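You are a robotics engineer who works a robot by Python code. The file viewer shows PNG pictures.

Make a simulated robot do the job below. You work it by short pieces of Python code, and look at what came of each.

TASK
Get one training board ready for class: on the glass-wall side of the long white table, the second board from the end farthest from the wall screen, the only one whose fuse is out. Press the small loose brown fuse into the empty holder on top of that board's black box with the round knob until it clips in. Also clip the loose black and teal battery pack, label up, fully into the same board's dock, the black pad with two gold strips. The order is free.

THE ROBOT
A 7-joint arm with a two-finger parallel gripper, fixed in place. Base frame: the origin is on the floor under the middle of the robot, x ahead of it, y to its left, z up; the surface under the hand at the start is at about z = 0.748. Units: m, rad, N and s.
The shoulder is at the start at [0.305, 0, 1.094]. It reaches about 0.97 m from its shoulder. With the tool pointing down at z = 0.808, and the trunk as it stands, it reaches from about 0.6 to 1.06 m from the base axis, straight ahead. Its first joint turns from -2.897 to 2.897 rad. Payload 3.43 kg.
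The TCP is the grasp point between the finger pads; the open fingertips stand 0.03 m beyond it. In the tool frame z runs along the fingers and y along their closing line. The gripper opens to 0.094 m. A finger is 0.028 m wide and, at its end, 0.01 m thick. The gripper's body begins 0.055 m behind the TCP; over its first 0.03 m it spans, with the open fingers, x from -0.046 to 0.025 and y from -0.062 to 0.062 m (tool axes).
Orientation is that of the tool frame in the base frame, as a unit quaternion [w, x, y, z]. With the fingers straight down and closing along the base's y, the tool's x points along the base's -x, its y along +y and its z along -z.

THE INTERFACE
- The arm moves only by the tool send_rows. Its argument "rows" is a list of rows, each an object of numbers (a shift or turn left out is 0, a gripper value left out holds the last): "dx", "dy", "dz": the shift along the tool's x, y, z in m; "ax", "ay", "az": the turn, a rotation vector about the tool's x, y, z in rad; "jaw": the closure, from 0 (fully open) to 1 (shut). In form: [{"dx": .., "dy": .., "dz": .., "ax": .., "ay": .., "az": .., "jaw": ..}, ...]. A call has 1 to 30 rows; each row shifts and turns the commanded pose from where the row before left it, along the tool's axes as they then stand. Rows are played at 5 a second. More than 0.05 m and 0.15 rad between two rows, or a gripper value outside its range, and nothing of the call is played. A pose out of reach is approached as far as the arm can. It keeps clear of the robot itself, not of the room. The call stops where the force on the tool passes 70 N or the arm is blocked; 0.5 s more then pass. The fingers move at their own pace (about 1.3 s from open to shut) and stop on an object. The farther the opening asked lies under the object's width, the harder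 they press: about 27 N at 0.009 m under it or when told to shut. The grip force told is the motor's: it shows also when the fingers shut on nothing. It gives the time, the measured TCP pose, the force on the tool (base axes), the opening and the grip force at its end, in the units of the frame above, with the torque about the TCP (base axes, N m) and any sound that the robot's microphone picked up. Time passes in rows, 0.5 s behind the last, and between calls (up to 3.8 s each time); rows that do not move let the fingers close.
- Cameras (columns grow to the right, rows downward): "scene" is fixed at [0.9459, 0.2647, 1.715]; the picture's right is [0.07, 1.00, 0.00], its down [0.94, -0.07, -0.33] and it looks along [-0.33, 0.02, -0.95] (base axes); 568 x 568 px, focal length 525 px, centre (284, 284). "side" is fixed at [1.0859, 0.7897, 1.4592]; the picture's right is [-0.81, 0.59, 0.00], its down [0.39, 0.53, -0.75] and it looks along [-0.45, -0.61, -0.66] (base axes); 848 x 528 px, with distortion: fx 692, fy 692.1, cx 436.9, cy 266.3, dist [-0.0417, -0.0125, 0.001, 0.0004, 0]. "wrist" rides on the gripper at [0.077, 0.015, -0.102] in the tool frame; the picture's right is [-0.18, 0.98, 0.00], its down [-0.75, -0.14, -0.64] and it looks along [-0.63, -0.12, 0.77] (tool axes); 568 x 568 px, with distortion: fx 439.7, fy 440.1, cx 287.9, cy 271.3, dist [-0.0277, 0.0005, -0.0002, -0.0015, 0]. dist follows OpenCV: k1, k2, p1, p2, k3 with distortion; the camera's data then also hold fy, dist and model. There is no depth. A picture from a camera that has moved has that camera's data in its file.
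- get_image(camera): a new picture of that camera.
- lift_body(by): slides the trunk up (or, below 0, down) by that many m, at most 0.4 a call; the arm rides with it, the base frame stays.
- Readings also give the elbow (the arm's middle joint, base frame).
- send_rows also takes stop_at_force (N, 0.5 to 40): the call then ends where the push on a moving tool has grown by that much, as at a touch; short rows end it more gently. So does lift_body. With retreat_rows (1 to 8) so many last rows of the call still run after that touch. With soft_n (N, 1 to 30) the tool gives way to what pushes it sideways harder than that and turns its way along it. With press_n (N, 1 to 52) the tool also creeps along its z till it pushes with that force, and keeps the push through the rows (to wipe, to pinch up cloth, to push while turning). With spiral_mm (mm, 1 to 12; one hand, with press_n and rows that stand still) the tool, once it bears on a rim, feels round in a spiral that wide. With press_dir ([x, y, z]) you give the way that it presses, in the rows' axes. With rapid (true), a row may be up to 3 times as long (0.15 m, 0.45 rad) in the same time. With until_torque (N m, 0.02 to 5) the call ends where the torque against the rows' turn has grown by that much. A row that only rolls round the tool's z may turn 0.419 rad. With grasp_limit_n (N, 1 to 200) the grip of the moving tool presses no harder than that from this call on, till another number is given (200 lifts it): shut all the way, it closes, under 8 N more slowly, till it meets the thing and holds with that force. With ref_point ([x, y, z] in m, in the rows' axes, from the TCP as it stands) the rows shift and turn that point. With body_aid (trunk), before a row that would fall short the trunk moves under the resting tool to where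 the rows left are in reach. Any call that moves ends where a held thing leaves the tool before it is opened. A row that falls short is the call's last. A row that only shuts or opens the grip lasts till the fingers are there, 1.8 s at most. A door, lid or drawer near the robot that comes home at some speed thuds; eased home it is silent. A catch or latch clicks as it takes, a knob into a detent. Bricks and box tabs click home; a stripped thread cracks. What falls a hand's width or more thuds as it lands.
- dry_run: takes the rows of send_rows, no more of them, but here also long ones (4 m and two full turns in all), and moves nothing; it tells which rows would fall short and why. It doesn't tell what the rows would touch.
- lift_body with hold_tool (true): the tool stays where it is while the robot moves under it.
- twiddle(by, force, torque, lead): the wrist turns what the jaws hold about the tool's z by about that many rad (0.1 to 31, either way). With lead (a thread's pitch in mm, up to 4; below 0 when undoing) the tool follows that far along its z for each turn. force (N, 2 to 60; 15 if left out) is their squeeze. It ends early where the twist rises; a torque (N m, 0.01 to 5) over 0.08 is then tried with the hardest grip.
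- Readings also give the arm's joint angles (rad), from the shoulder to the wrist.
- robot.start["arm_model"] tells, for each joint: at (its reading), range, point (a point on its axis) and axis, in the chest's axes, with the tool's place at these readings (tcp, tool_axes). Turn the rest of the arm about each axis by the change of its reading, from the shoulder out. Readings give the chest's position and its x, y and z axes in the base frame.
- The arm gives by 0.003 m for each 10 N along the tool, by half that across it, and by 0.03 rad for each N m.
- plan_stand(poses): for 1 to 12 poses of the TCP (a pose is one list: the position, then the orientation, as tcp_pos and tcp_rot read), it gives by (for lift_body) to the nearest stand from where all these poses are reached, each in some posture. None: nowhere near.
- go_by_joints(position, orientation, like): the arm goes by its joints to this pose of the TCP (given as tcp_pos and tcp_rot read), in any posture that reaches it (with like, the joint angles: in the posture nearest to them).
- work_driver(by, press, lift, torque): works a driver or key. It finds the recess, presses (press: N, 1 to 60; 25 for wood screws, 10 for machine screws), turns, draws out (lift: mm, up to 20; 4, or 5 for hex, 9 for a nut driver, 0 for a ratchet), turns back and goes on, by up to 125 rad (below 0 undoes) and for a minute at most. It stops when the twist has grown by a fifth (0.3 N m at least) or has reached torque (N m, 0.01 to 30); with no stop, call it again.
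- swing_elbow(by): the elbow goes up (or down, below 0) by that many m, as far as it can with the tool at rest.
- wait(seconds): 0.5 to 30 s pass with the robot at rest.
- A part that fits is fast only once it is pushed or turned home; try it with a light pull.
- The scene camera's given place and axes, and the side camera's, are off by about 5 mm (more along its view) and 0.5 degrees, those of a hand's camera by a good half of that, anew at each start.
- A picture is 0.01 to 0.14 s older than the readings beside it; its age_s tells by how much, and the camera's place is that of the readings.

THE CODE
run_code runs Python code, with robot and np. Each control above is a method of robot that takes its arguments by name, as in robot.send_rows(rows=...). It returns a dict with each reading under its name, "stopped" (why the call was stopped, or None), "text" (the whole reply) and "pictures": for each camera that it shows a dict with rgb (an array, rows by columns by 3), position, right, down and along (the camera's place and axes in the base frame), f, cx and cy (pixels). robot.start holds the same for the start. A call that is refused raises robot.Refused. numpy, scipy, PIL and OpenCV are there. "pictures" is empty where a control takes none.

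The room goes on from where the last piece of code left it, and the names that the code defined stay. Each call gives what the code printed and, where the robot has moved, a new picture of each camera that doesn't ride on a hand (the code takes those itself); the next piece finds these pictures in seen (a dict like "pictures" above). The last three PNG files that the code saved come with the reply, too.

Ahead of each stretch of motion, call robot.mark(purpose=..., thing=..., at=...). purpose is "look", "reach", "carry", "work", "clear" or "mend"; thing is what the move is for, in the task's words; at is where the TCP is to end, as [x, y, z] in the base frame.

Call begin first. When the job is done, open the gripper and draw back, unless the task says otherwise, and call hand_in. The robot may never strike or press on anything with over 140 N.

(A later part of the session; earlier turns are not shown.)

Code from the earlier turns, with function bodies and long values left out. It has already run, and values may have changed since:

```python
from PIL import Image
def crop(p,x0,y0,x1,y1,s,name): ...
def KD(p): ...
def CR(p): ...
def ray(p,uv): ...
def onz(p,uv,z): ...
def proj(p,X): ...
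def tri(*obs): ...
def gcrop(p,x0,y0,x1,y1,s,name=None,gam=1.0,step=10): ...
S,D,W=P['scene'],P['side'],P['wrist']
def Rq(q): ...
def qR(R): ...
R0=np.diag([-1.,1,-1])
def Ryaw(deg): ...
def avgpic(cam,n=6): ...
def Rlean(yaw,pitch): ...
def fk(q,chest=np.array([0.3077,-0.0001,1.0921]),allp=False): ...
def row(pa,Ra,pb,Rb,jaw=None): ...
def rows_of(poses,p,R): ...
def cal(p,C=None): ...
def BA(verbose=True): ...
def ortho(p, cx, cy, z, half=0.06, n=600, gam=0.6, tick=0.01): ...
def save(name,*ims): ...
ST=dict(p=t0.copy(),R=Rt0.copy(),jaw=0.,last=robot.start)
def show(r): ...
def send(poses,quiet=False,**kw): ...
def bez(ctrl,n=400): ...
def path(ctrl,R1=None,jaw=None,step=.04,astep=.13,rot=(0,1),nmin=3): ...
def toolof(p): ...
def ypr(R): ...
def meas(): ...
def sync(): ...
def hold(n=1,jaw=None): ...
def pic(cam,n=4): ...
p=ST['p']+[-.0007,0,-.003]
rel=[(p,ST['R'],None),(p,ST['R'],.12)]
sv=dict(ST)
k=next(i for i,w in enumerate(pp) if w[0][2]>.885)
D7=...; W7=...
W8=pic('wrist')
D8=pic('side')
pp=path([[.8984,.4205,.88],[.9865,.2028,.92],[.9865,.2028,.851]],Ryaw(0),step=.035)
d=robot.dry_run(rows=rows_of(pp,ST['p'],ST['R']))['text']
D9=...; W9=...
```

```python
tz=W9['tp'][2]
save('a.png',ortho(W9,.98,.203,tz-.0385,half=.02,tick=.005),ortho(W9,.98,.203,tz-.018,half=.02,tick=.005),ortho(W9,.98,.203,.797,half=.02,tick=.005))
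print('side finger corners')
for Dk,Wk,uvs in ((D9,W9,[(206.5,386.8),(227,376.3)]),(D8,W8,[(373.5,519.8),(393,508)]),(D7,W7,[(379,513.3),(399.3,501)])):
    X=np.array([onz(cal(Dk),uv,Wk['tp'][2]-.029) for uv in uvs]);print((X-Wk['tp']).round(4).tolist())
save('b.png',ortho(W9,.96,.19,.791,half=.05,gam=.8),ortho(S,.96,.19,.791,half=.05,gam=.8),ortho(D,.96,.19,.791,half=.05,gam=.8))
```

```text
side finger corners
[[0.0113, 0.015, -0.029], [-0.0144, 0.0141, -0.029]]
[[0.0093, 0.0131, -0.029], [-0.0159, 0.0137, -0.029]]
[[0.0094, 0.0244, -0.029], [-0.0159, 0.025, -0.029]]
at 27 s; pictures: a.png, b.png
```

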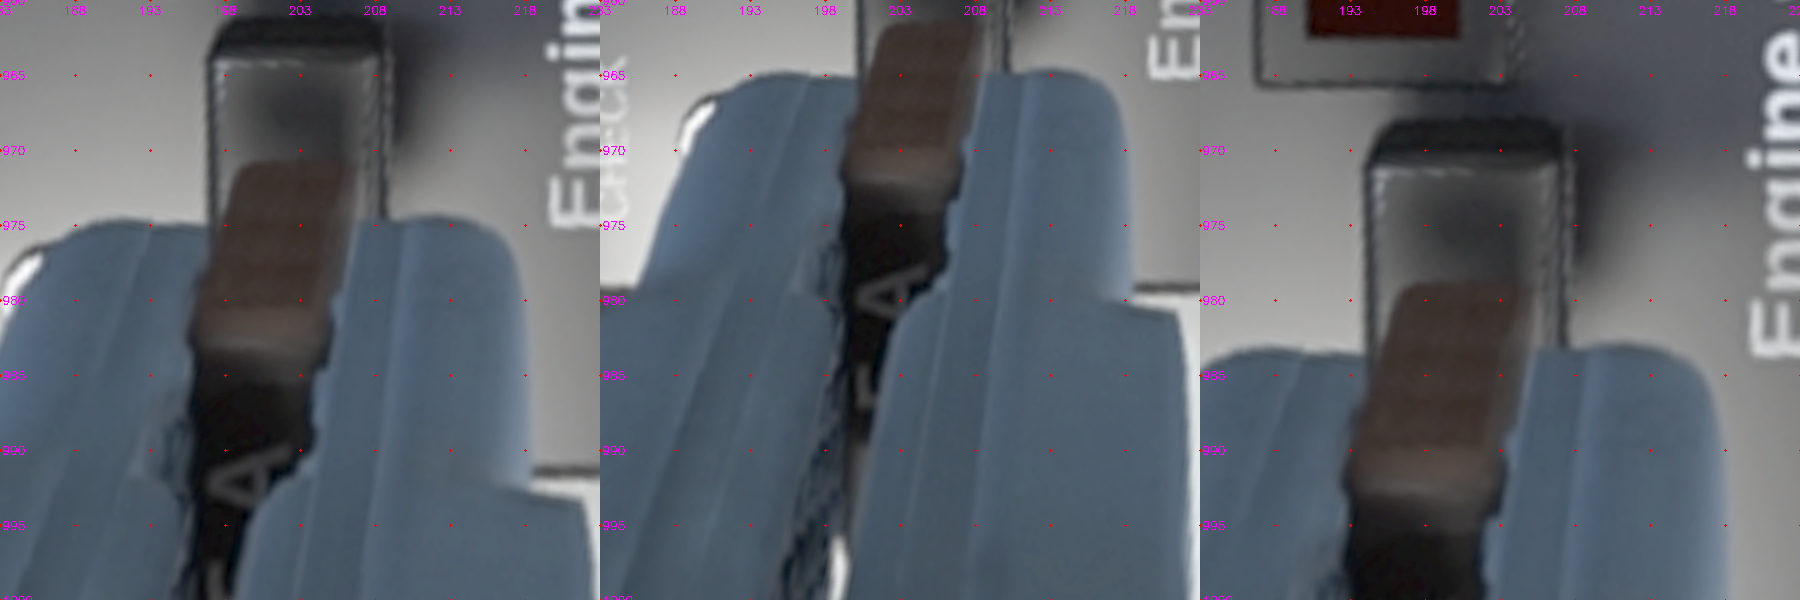

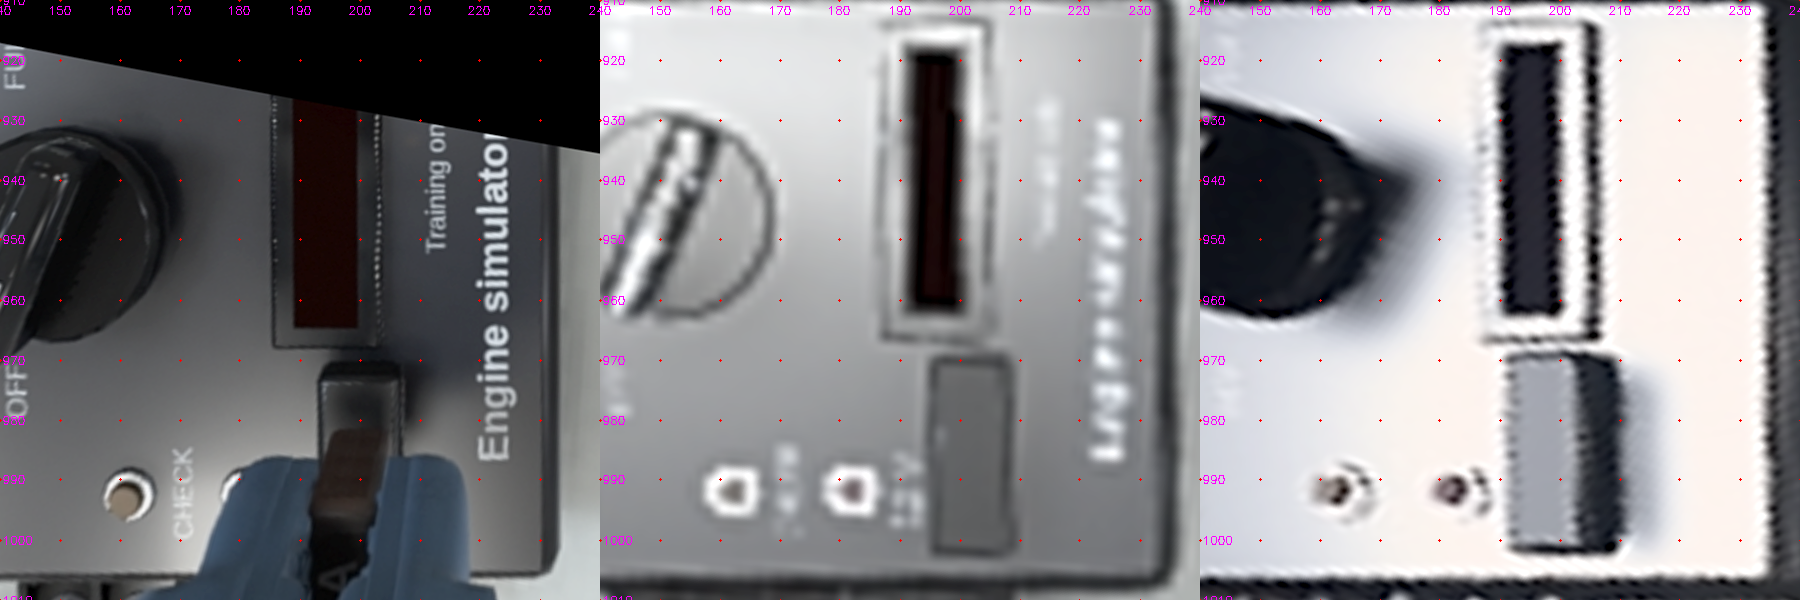

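```python
sync();p=ST['p']+[.0018,-.002,0];Rn=Ryaw(0.1)
robot.mark(purpose='work',thing='fuse',at=[p[0],p[1],.835])
pp=[(ST['p']+[.0012,-.0013,-.004],Rn)]+[(p+[0,0,-d],Rn) for d in (.008,.012,.015,.017,.0185,.02,.0215,.023,.0245,.026,.0275,.029)]
r=send(pp,stop_at_force=18)
W10=pic('wrist');D10=pic('side');print(W10['tp'],ypr(W10['tR']))
gcrop(W10,200,90,360,250,6,'a.png',.6);gcrop(D10,175,335,265,420,10,'b.png',.6)
```

```text
time: 30.1
tcp_pos: [0.987, 0.2, 0.8371]
tcp_rot: [0.002, 0.003, 1.0, 0.003]
contact_force: [-1.7, -1.2, 0.2]
moment: [-0.05, 0.0, 0.05]
grip_width: 0.0079
gripper_force: 27.3
joint angles: [0.166, 1.518, -1.621, 0.962, 1.555, -1.492, 0.801]
elbow: [0.708, -0.0308, 1.0694]
joints allow a turn about the tool's z of: [2.094, -3.665]
trunk travel left (down, up): [-0.21, 0.28]
chest position: [0.3071, 0.0004, 1.0922]
chest axes: [[1.0, 0.0, -0.0018], [0.0, 1.0, -0.0003], [0.0018, 0.0003, 1.0]]
heard: snap
stopped in row 12: the force on the tool changed by as much as was asked; the commanded pose now lies on the row's line, as far along as the tool got
[0.98680924 0.20079583 0.83444096] [-0.17 -0.04  0.26]
at 30 s; pictures: scene, side, a.png, b.png
```

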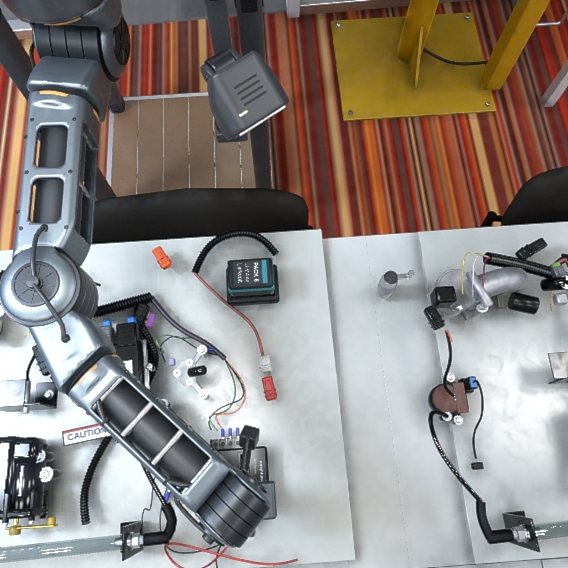

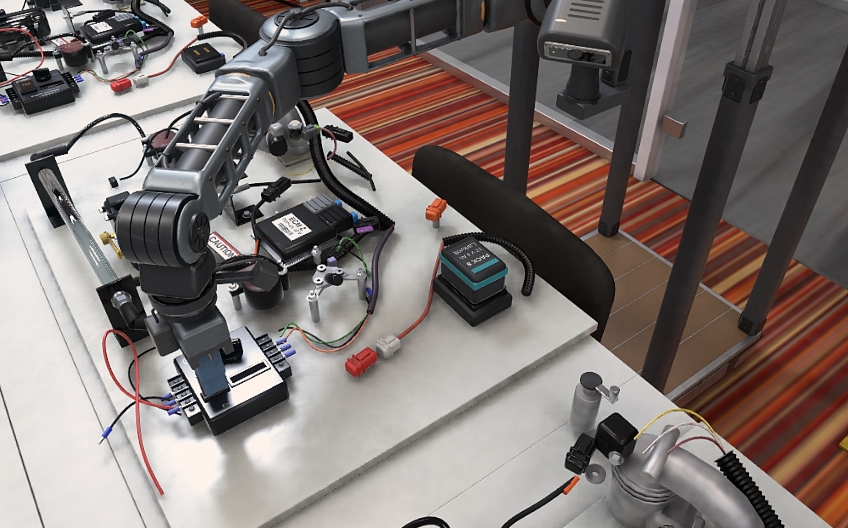

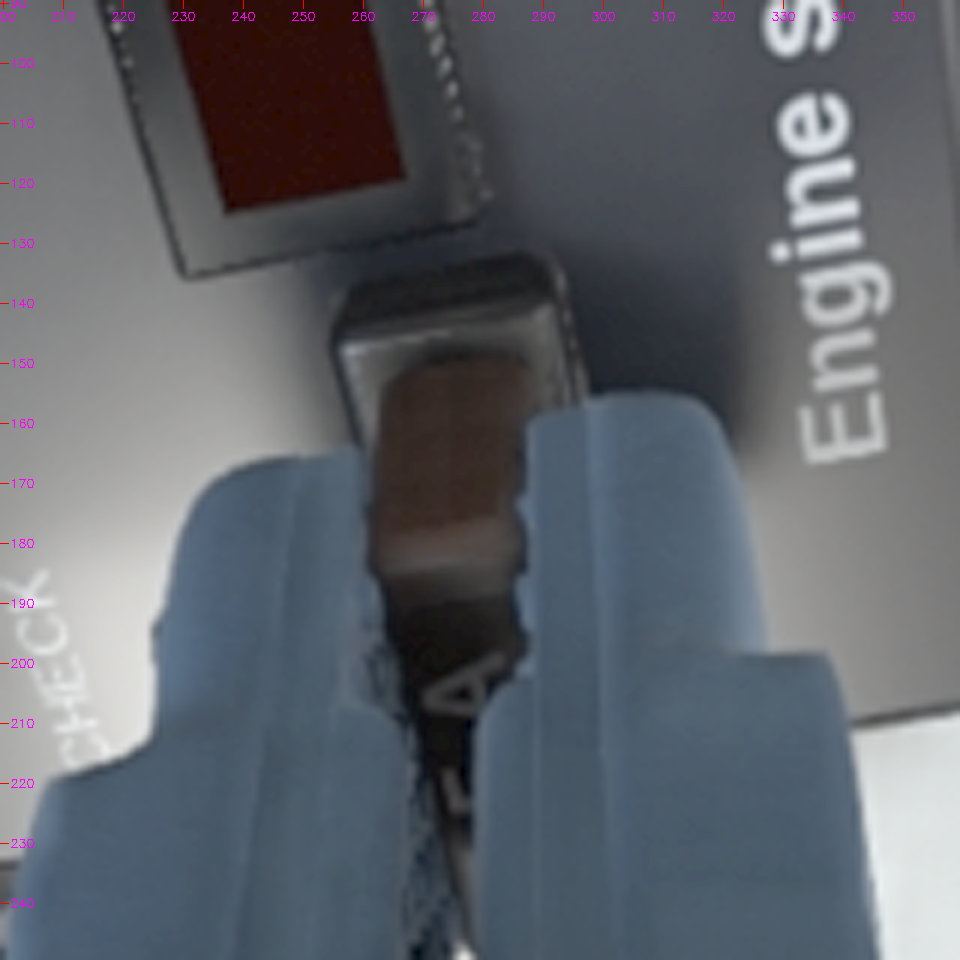

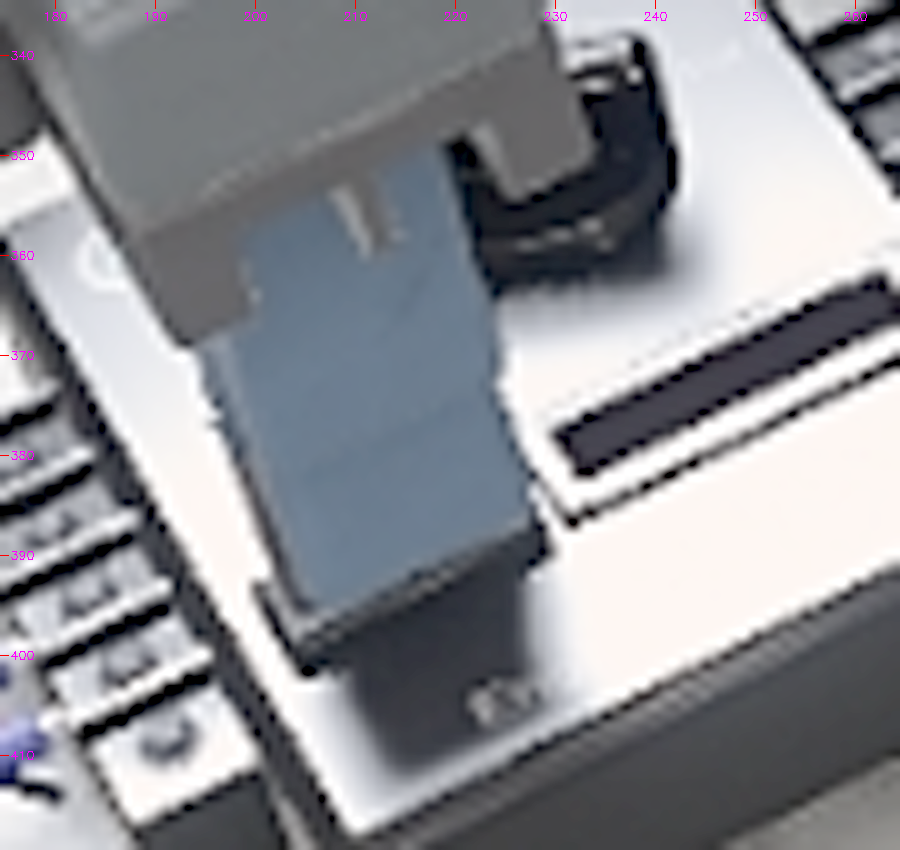

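```python
sync();p=ST['p'].copy()
robot.mark(purpose='work',thing='fuse',at=[p[0],p[1],p[2]+.0005])
r=send([(p+[0,0,d],ST['R']) for d in (.0007,.0013,.0013,.0013)],stop_at_force=6)
W11=pic('wrist');print(W11['tp'],ypr(W11['tR']))
save('a.png',gcrop(W10,220,110,330,220,6,None,.6),gcrop(W11,220,110,330,220,6,None,.6))
```

```text
time: 31.1
tcp_pos: [0.987, 0.2, 0.8371]
tcp_rot: [0.001, 0.003, 1.0, 0.003]
contact_force: [-2.6, -0.8, -1.7]
mean force: [-2.71, -1.4, -1.91]
moment: [-0.05, 0.01, 0.01]
grip_width: 0.0079
gripper_force: 27.1
joint angles: [0.166, 1.518, -1.621, 0.958, 1.557, -1.494, 0.799]
elbow: [0.708, -0.0308, 1.0694]
joints allow a turn about the tool's z of: [2.094, -3.665]
trunk travel left (down, up): [-0.21, 0.28]
chest position: [0.307, 0.0005, 1.0924]
chest axes: [[1.0, 0.0, -0.0018], [0.0, 1.0, -0.0003], [0.0018, 0.0003, 1.0]]
[0.98694939 0.20076139 0.83442785] [-0.15  0.05  0.23]
at 31 s; pictures: scene, side, a.png
```

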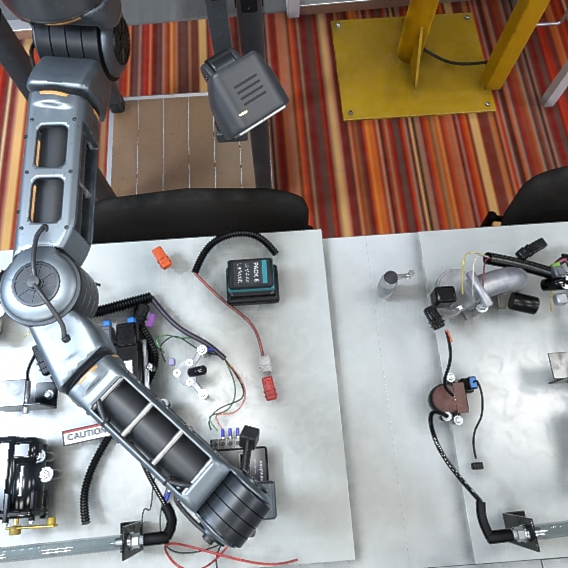

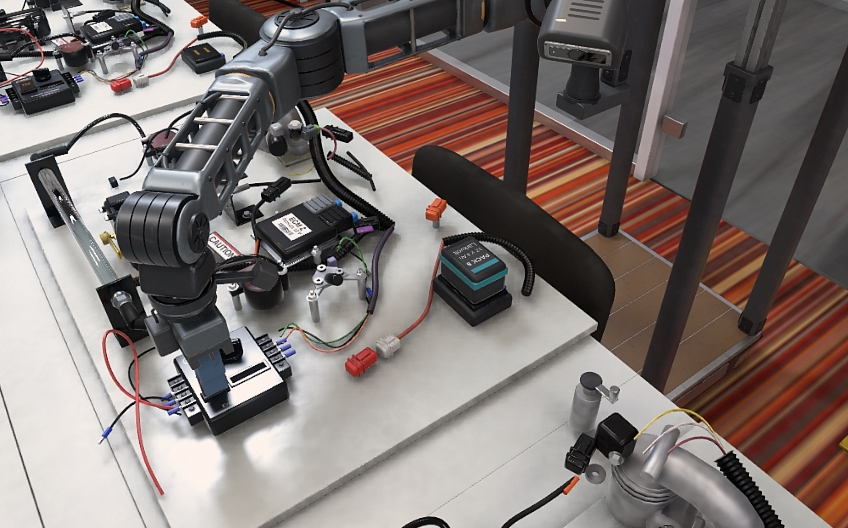

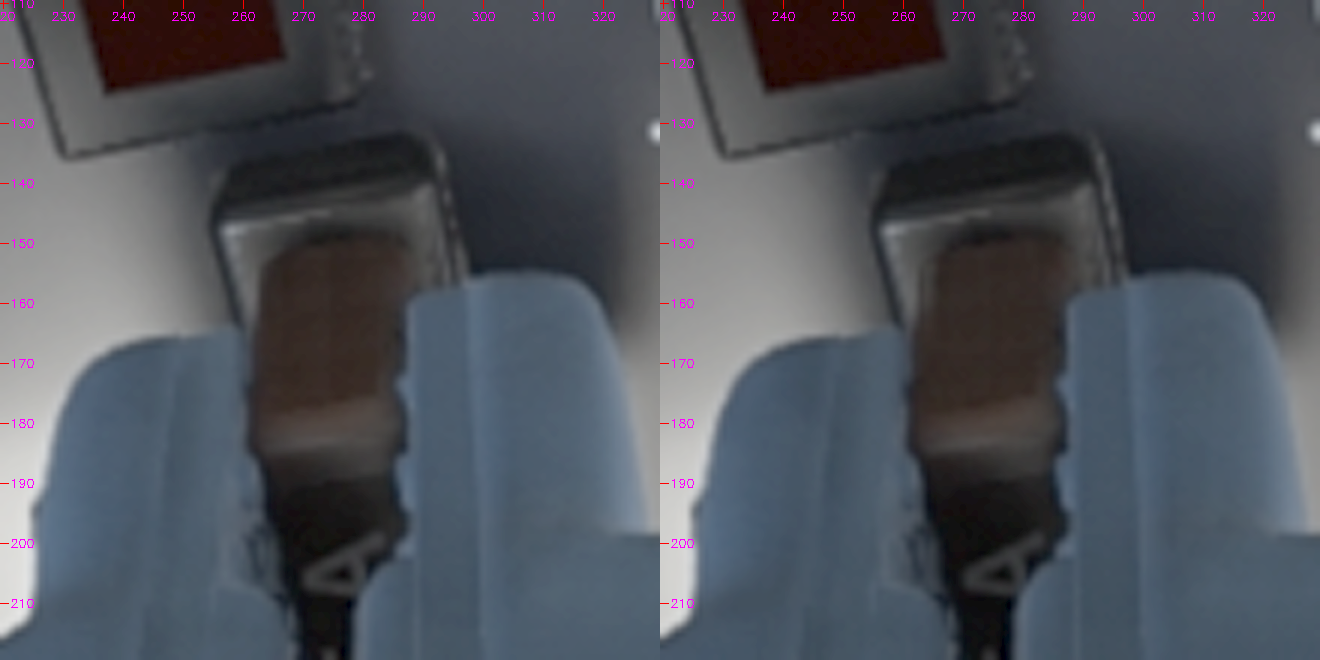

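```python
p=ST['p'].copy()
robot.mark(purpose='clear',thing='fuse',at=[.92,.2,.98])
r=send([(p,ST['R'],.68)])
if r['grip_width']>.025:
    pp=path([[p[0],p[1],.94],[.92,.2,.98]],step=.04)
    pp=[(w[0],w[1],.68 if w[0][2]<.868 else 0.) for w in pp]
    r=send(pp)
W12=pic('wrist');D12=pic('side');S12=pic('scene')
save('a.png',gcrop(D,165,320,295,440,6,None,.7),gcrop(D12,165,320,295,440,6,None,.7))
gcrop(D12,410,210,550,340,6,'b.png',.6);Image.fromarray(W12['rgb']).save('w.png')
```

```text
time: 32.7
tcp_pos: [0.9879, 0.2004, 0.8388]
tcp_rot: [0.002, 0.003, 1.0, 0.002]
contact_force: [0.3, 0.1, -0.2]
mean force: [-0.25, -0.48, -0.72]
moment: [-0.02, 0.0, 0.03]
grip_width: 0.0301
gripper_force: 0.0
joint angles: [0.166, 1.518, -1.621, 0.962, 1.553, -1.494, 0.801]
elbow: [0.7064, -0.0291, 1.0739]
joints allow a turn about the tool's z of: [2.094, -3.665]
trunk travel left (down, up): [-0.21, 0.28]
chest position: [0.3071, 0.0005, 1.0924]
chest axes: [[1.0, 0.0, -0.0018], [0.0, 1.0, -0.0003], [0.0018, 0.0003, 1.0]]
time: 34.5
tcp_pos: [0.921, 0.2004, 0.9822]
tcp_rot: [0.004, 0.003, 1.0, 0.0]
contact_force: [0.3, -0.2, -0.3]
moment: [0.01, 0.01, 0.0]
grip_width: 0.0941
gripper_force: 0.1
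joint angles: [0.304, 1.71, -1.511, 1.309, 1.682, -1.658, 1.019]
elbow: [0.6969, -0.082, 1.1517]
joints allow a turn about the tool's z of: [1.92, -4.014]
trunk travel left (down, up): [-0.21, 0.28]
chest position: [0.3069, 0.0007, 1.0925]
chest axes: [[1.0, 0.0, -0.0018], [0.0, 1.0, -0.0003], [0.0018, 0.0003, 1.0]]
at 35 s; pictures: scene, side, a.png, b.png, w.png
```

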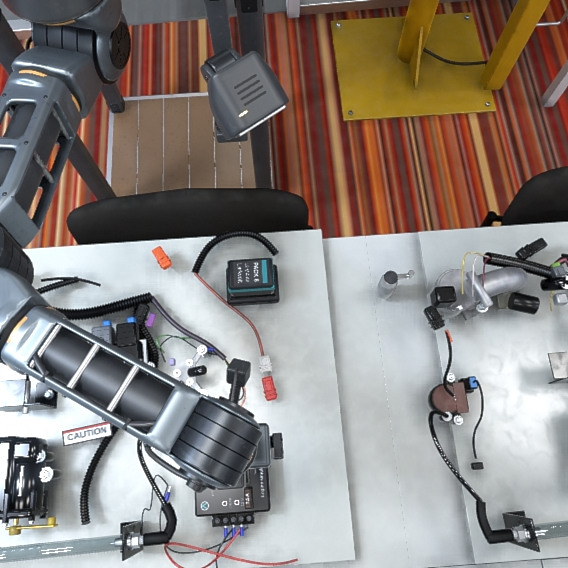

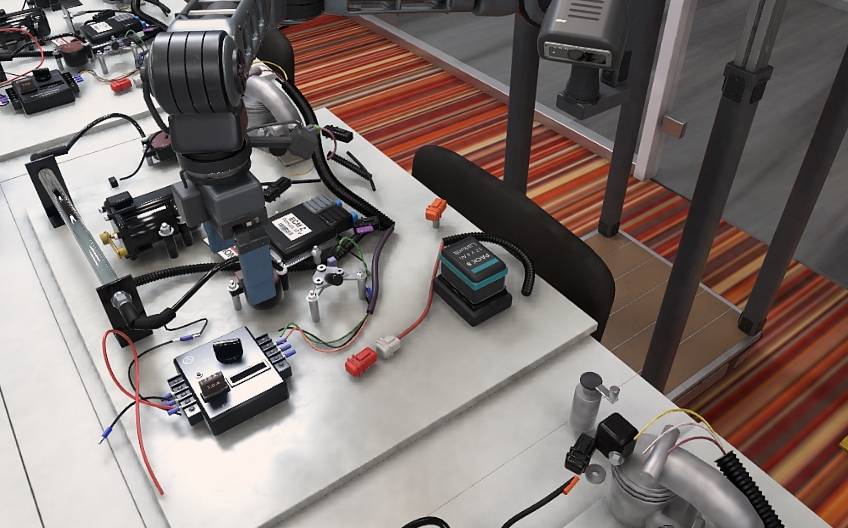

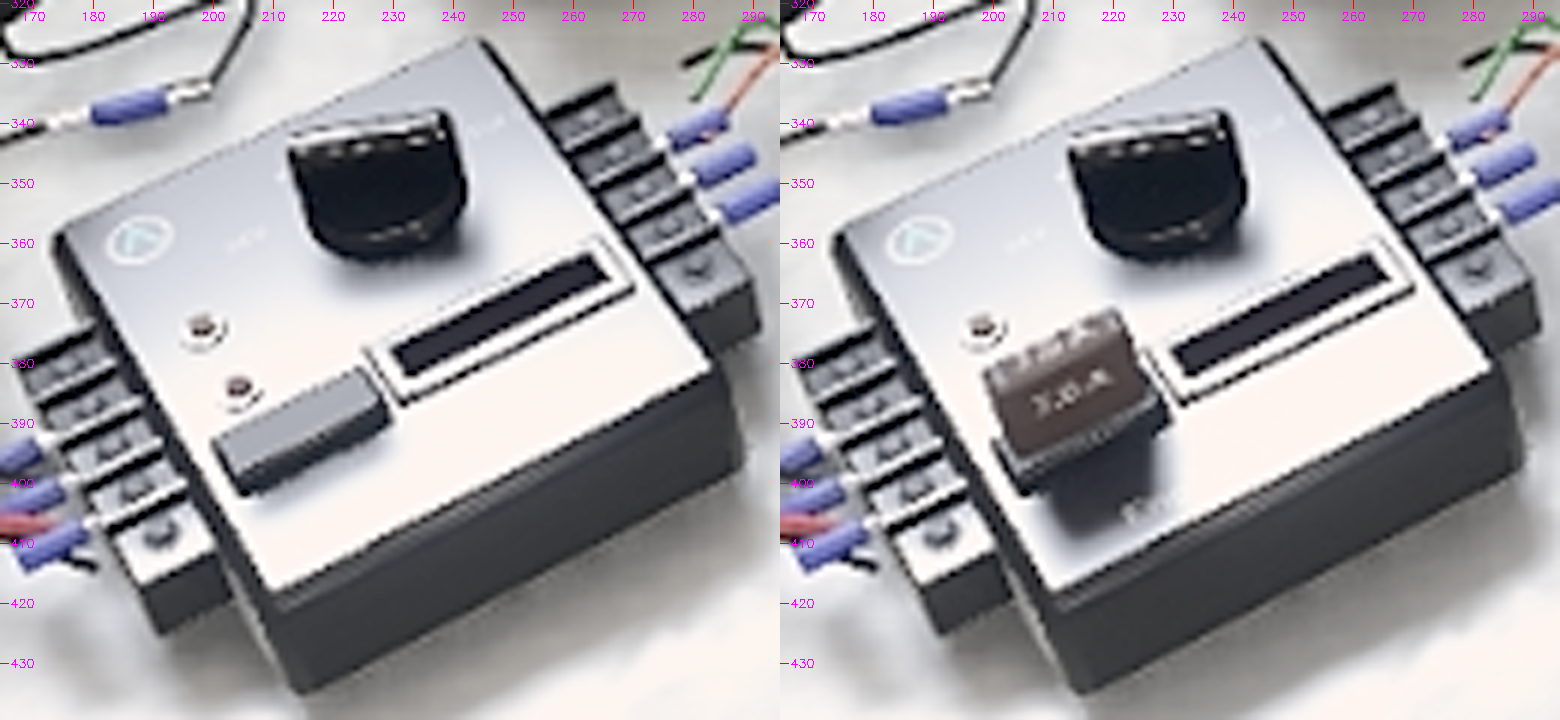

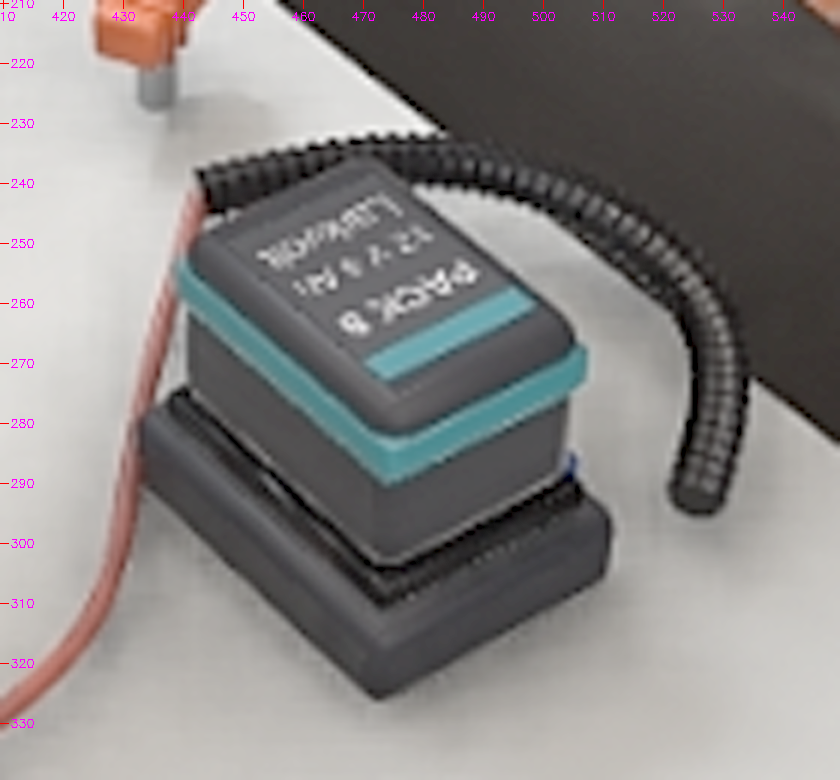

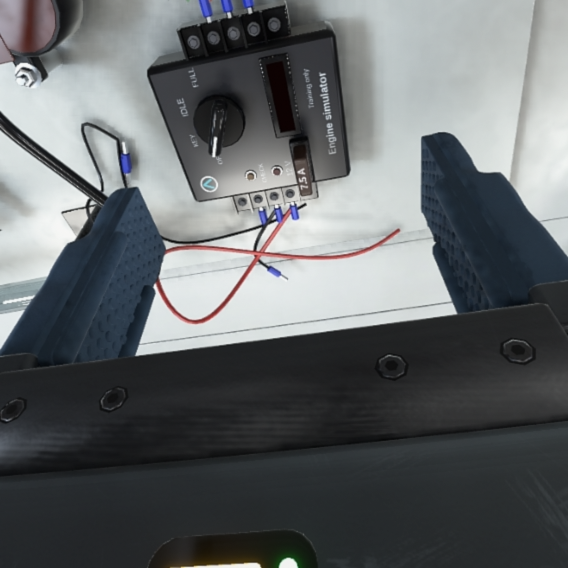

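Request:
hand_in()

```text
Handed in.
```

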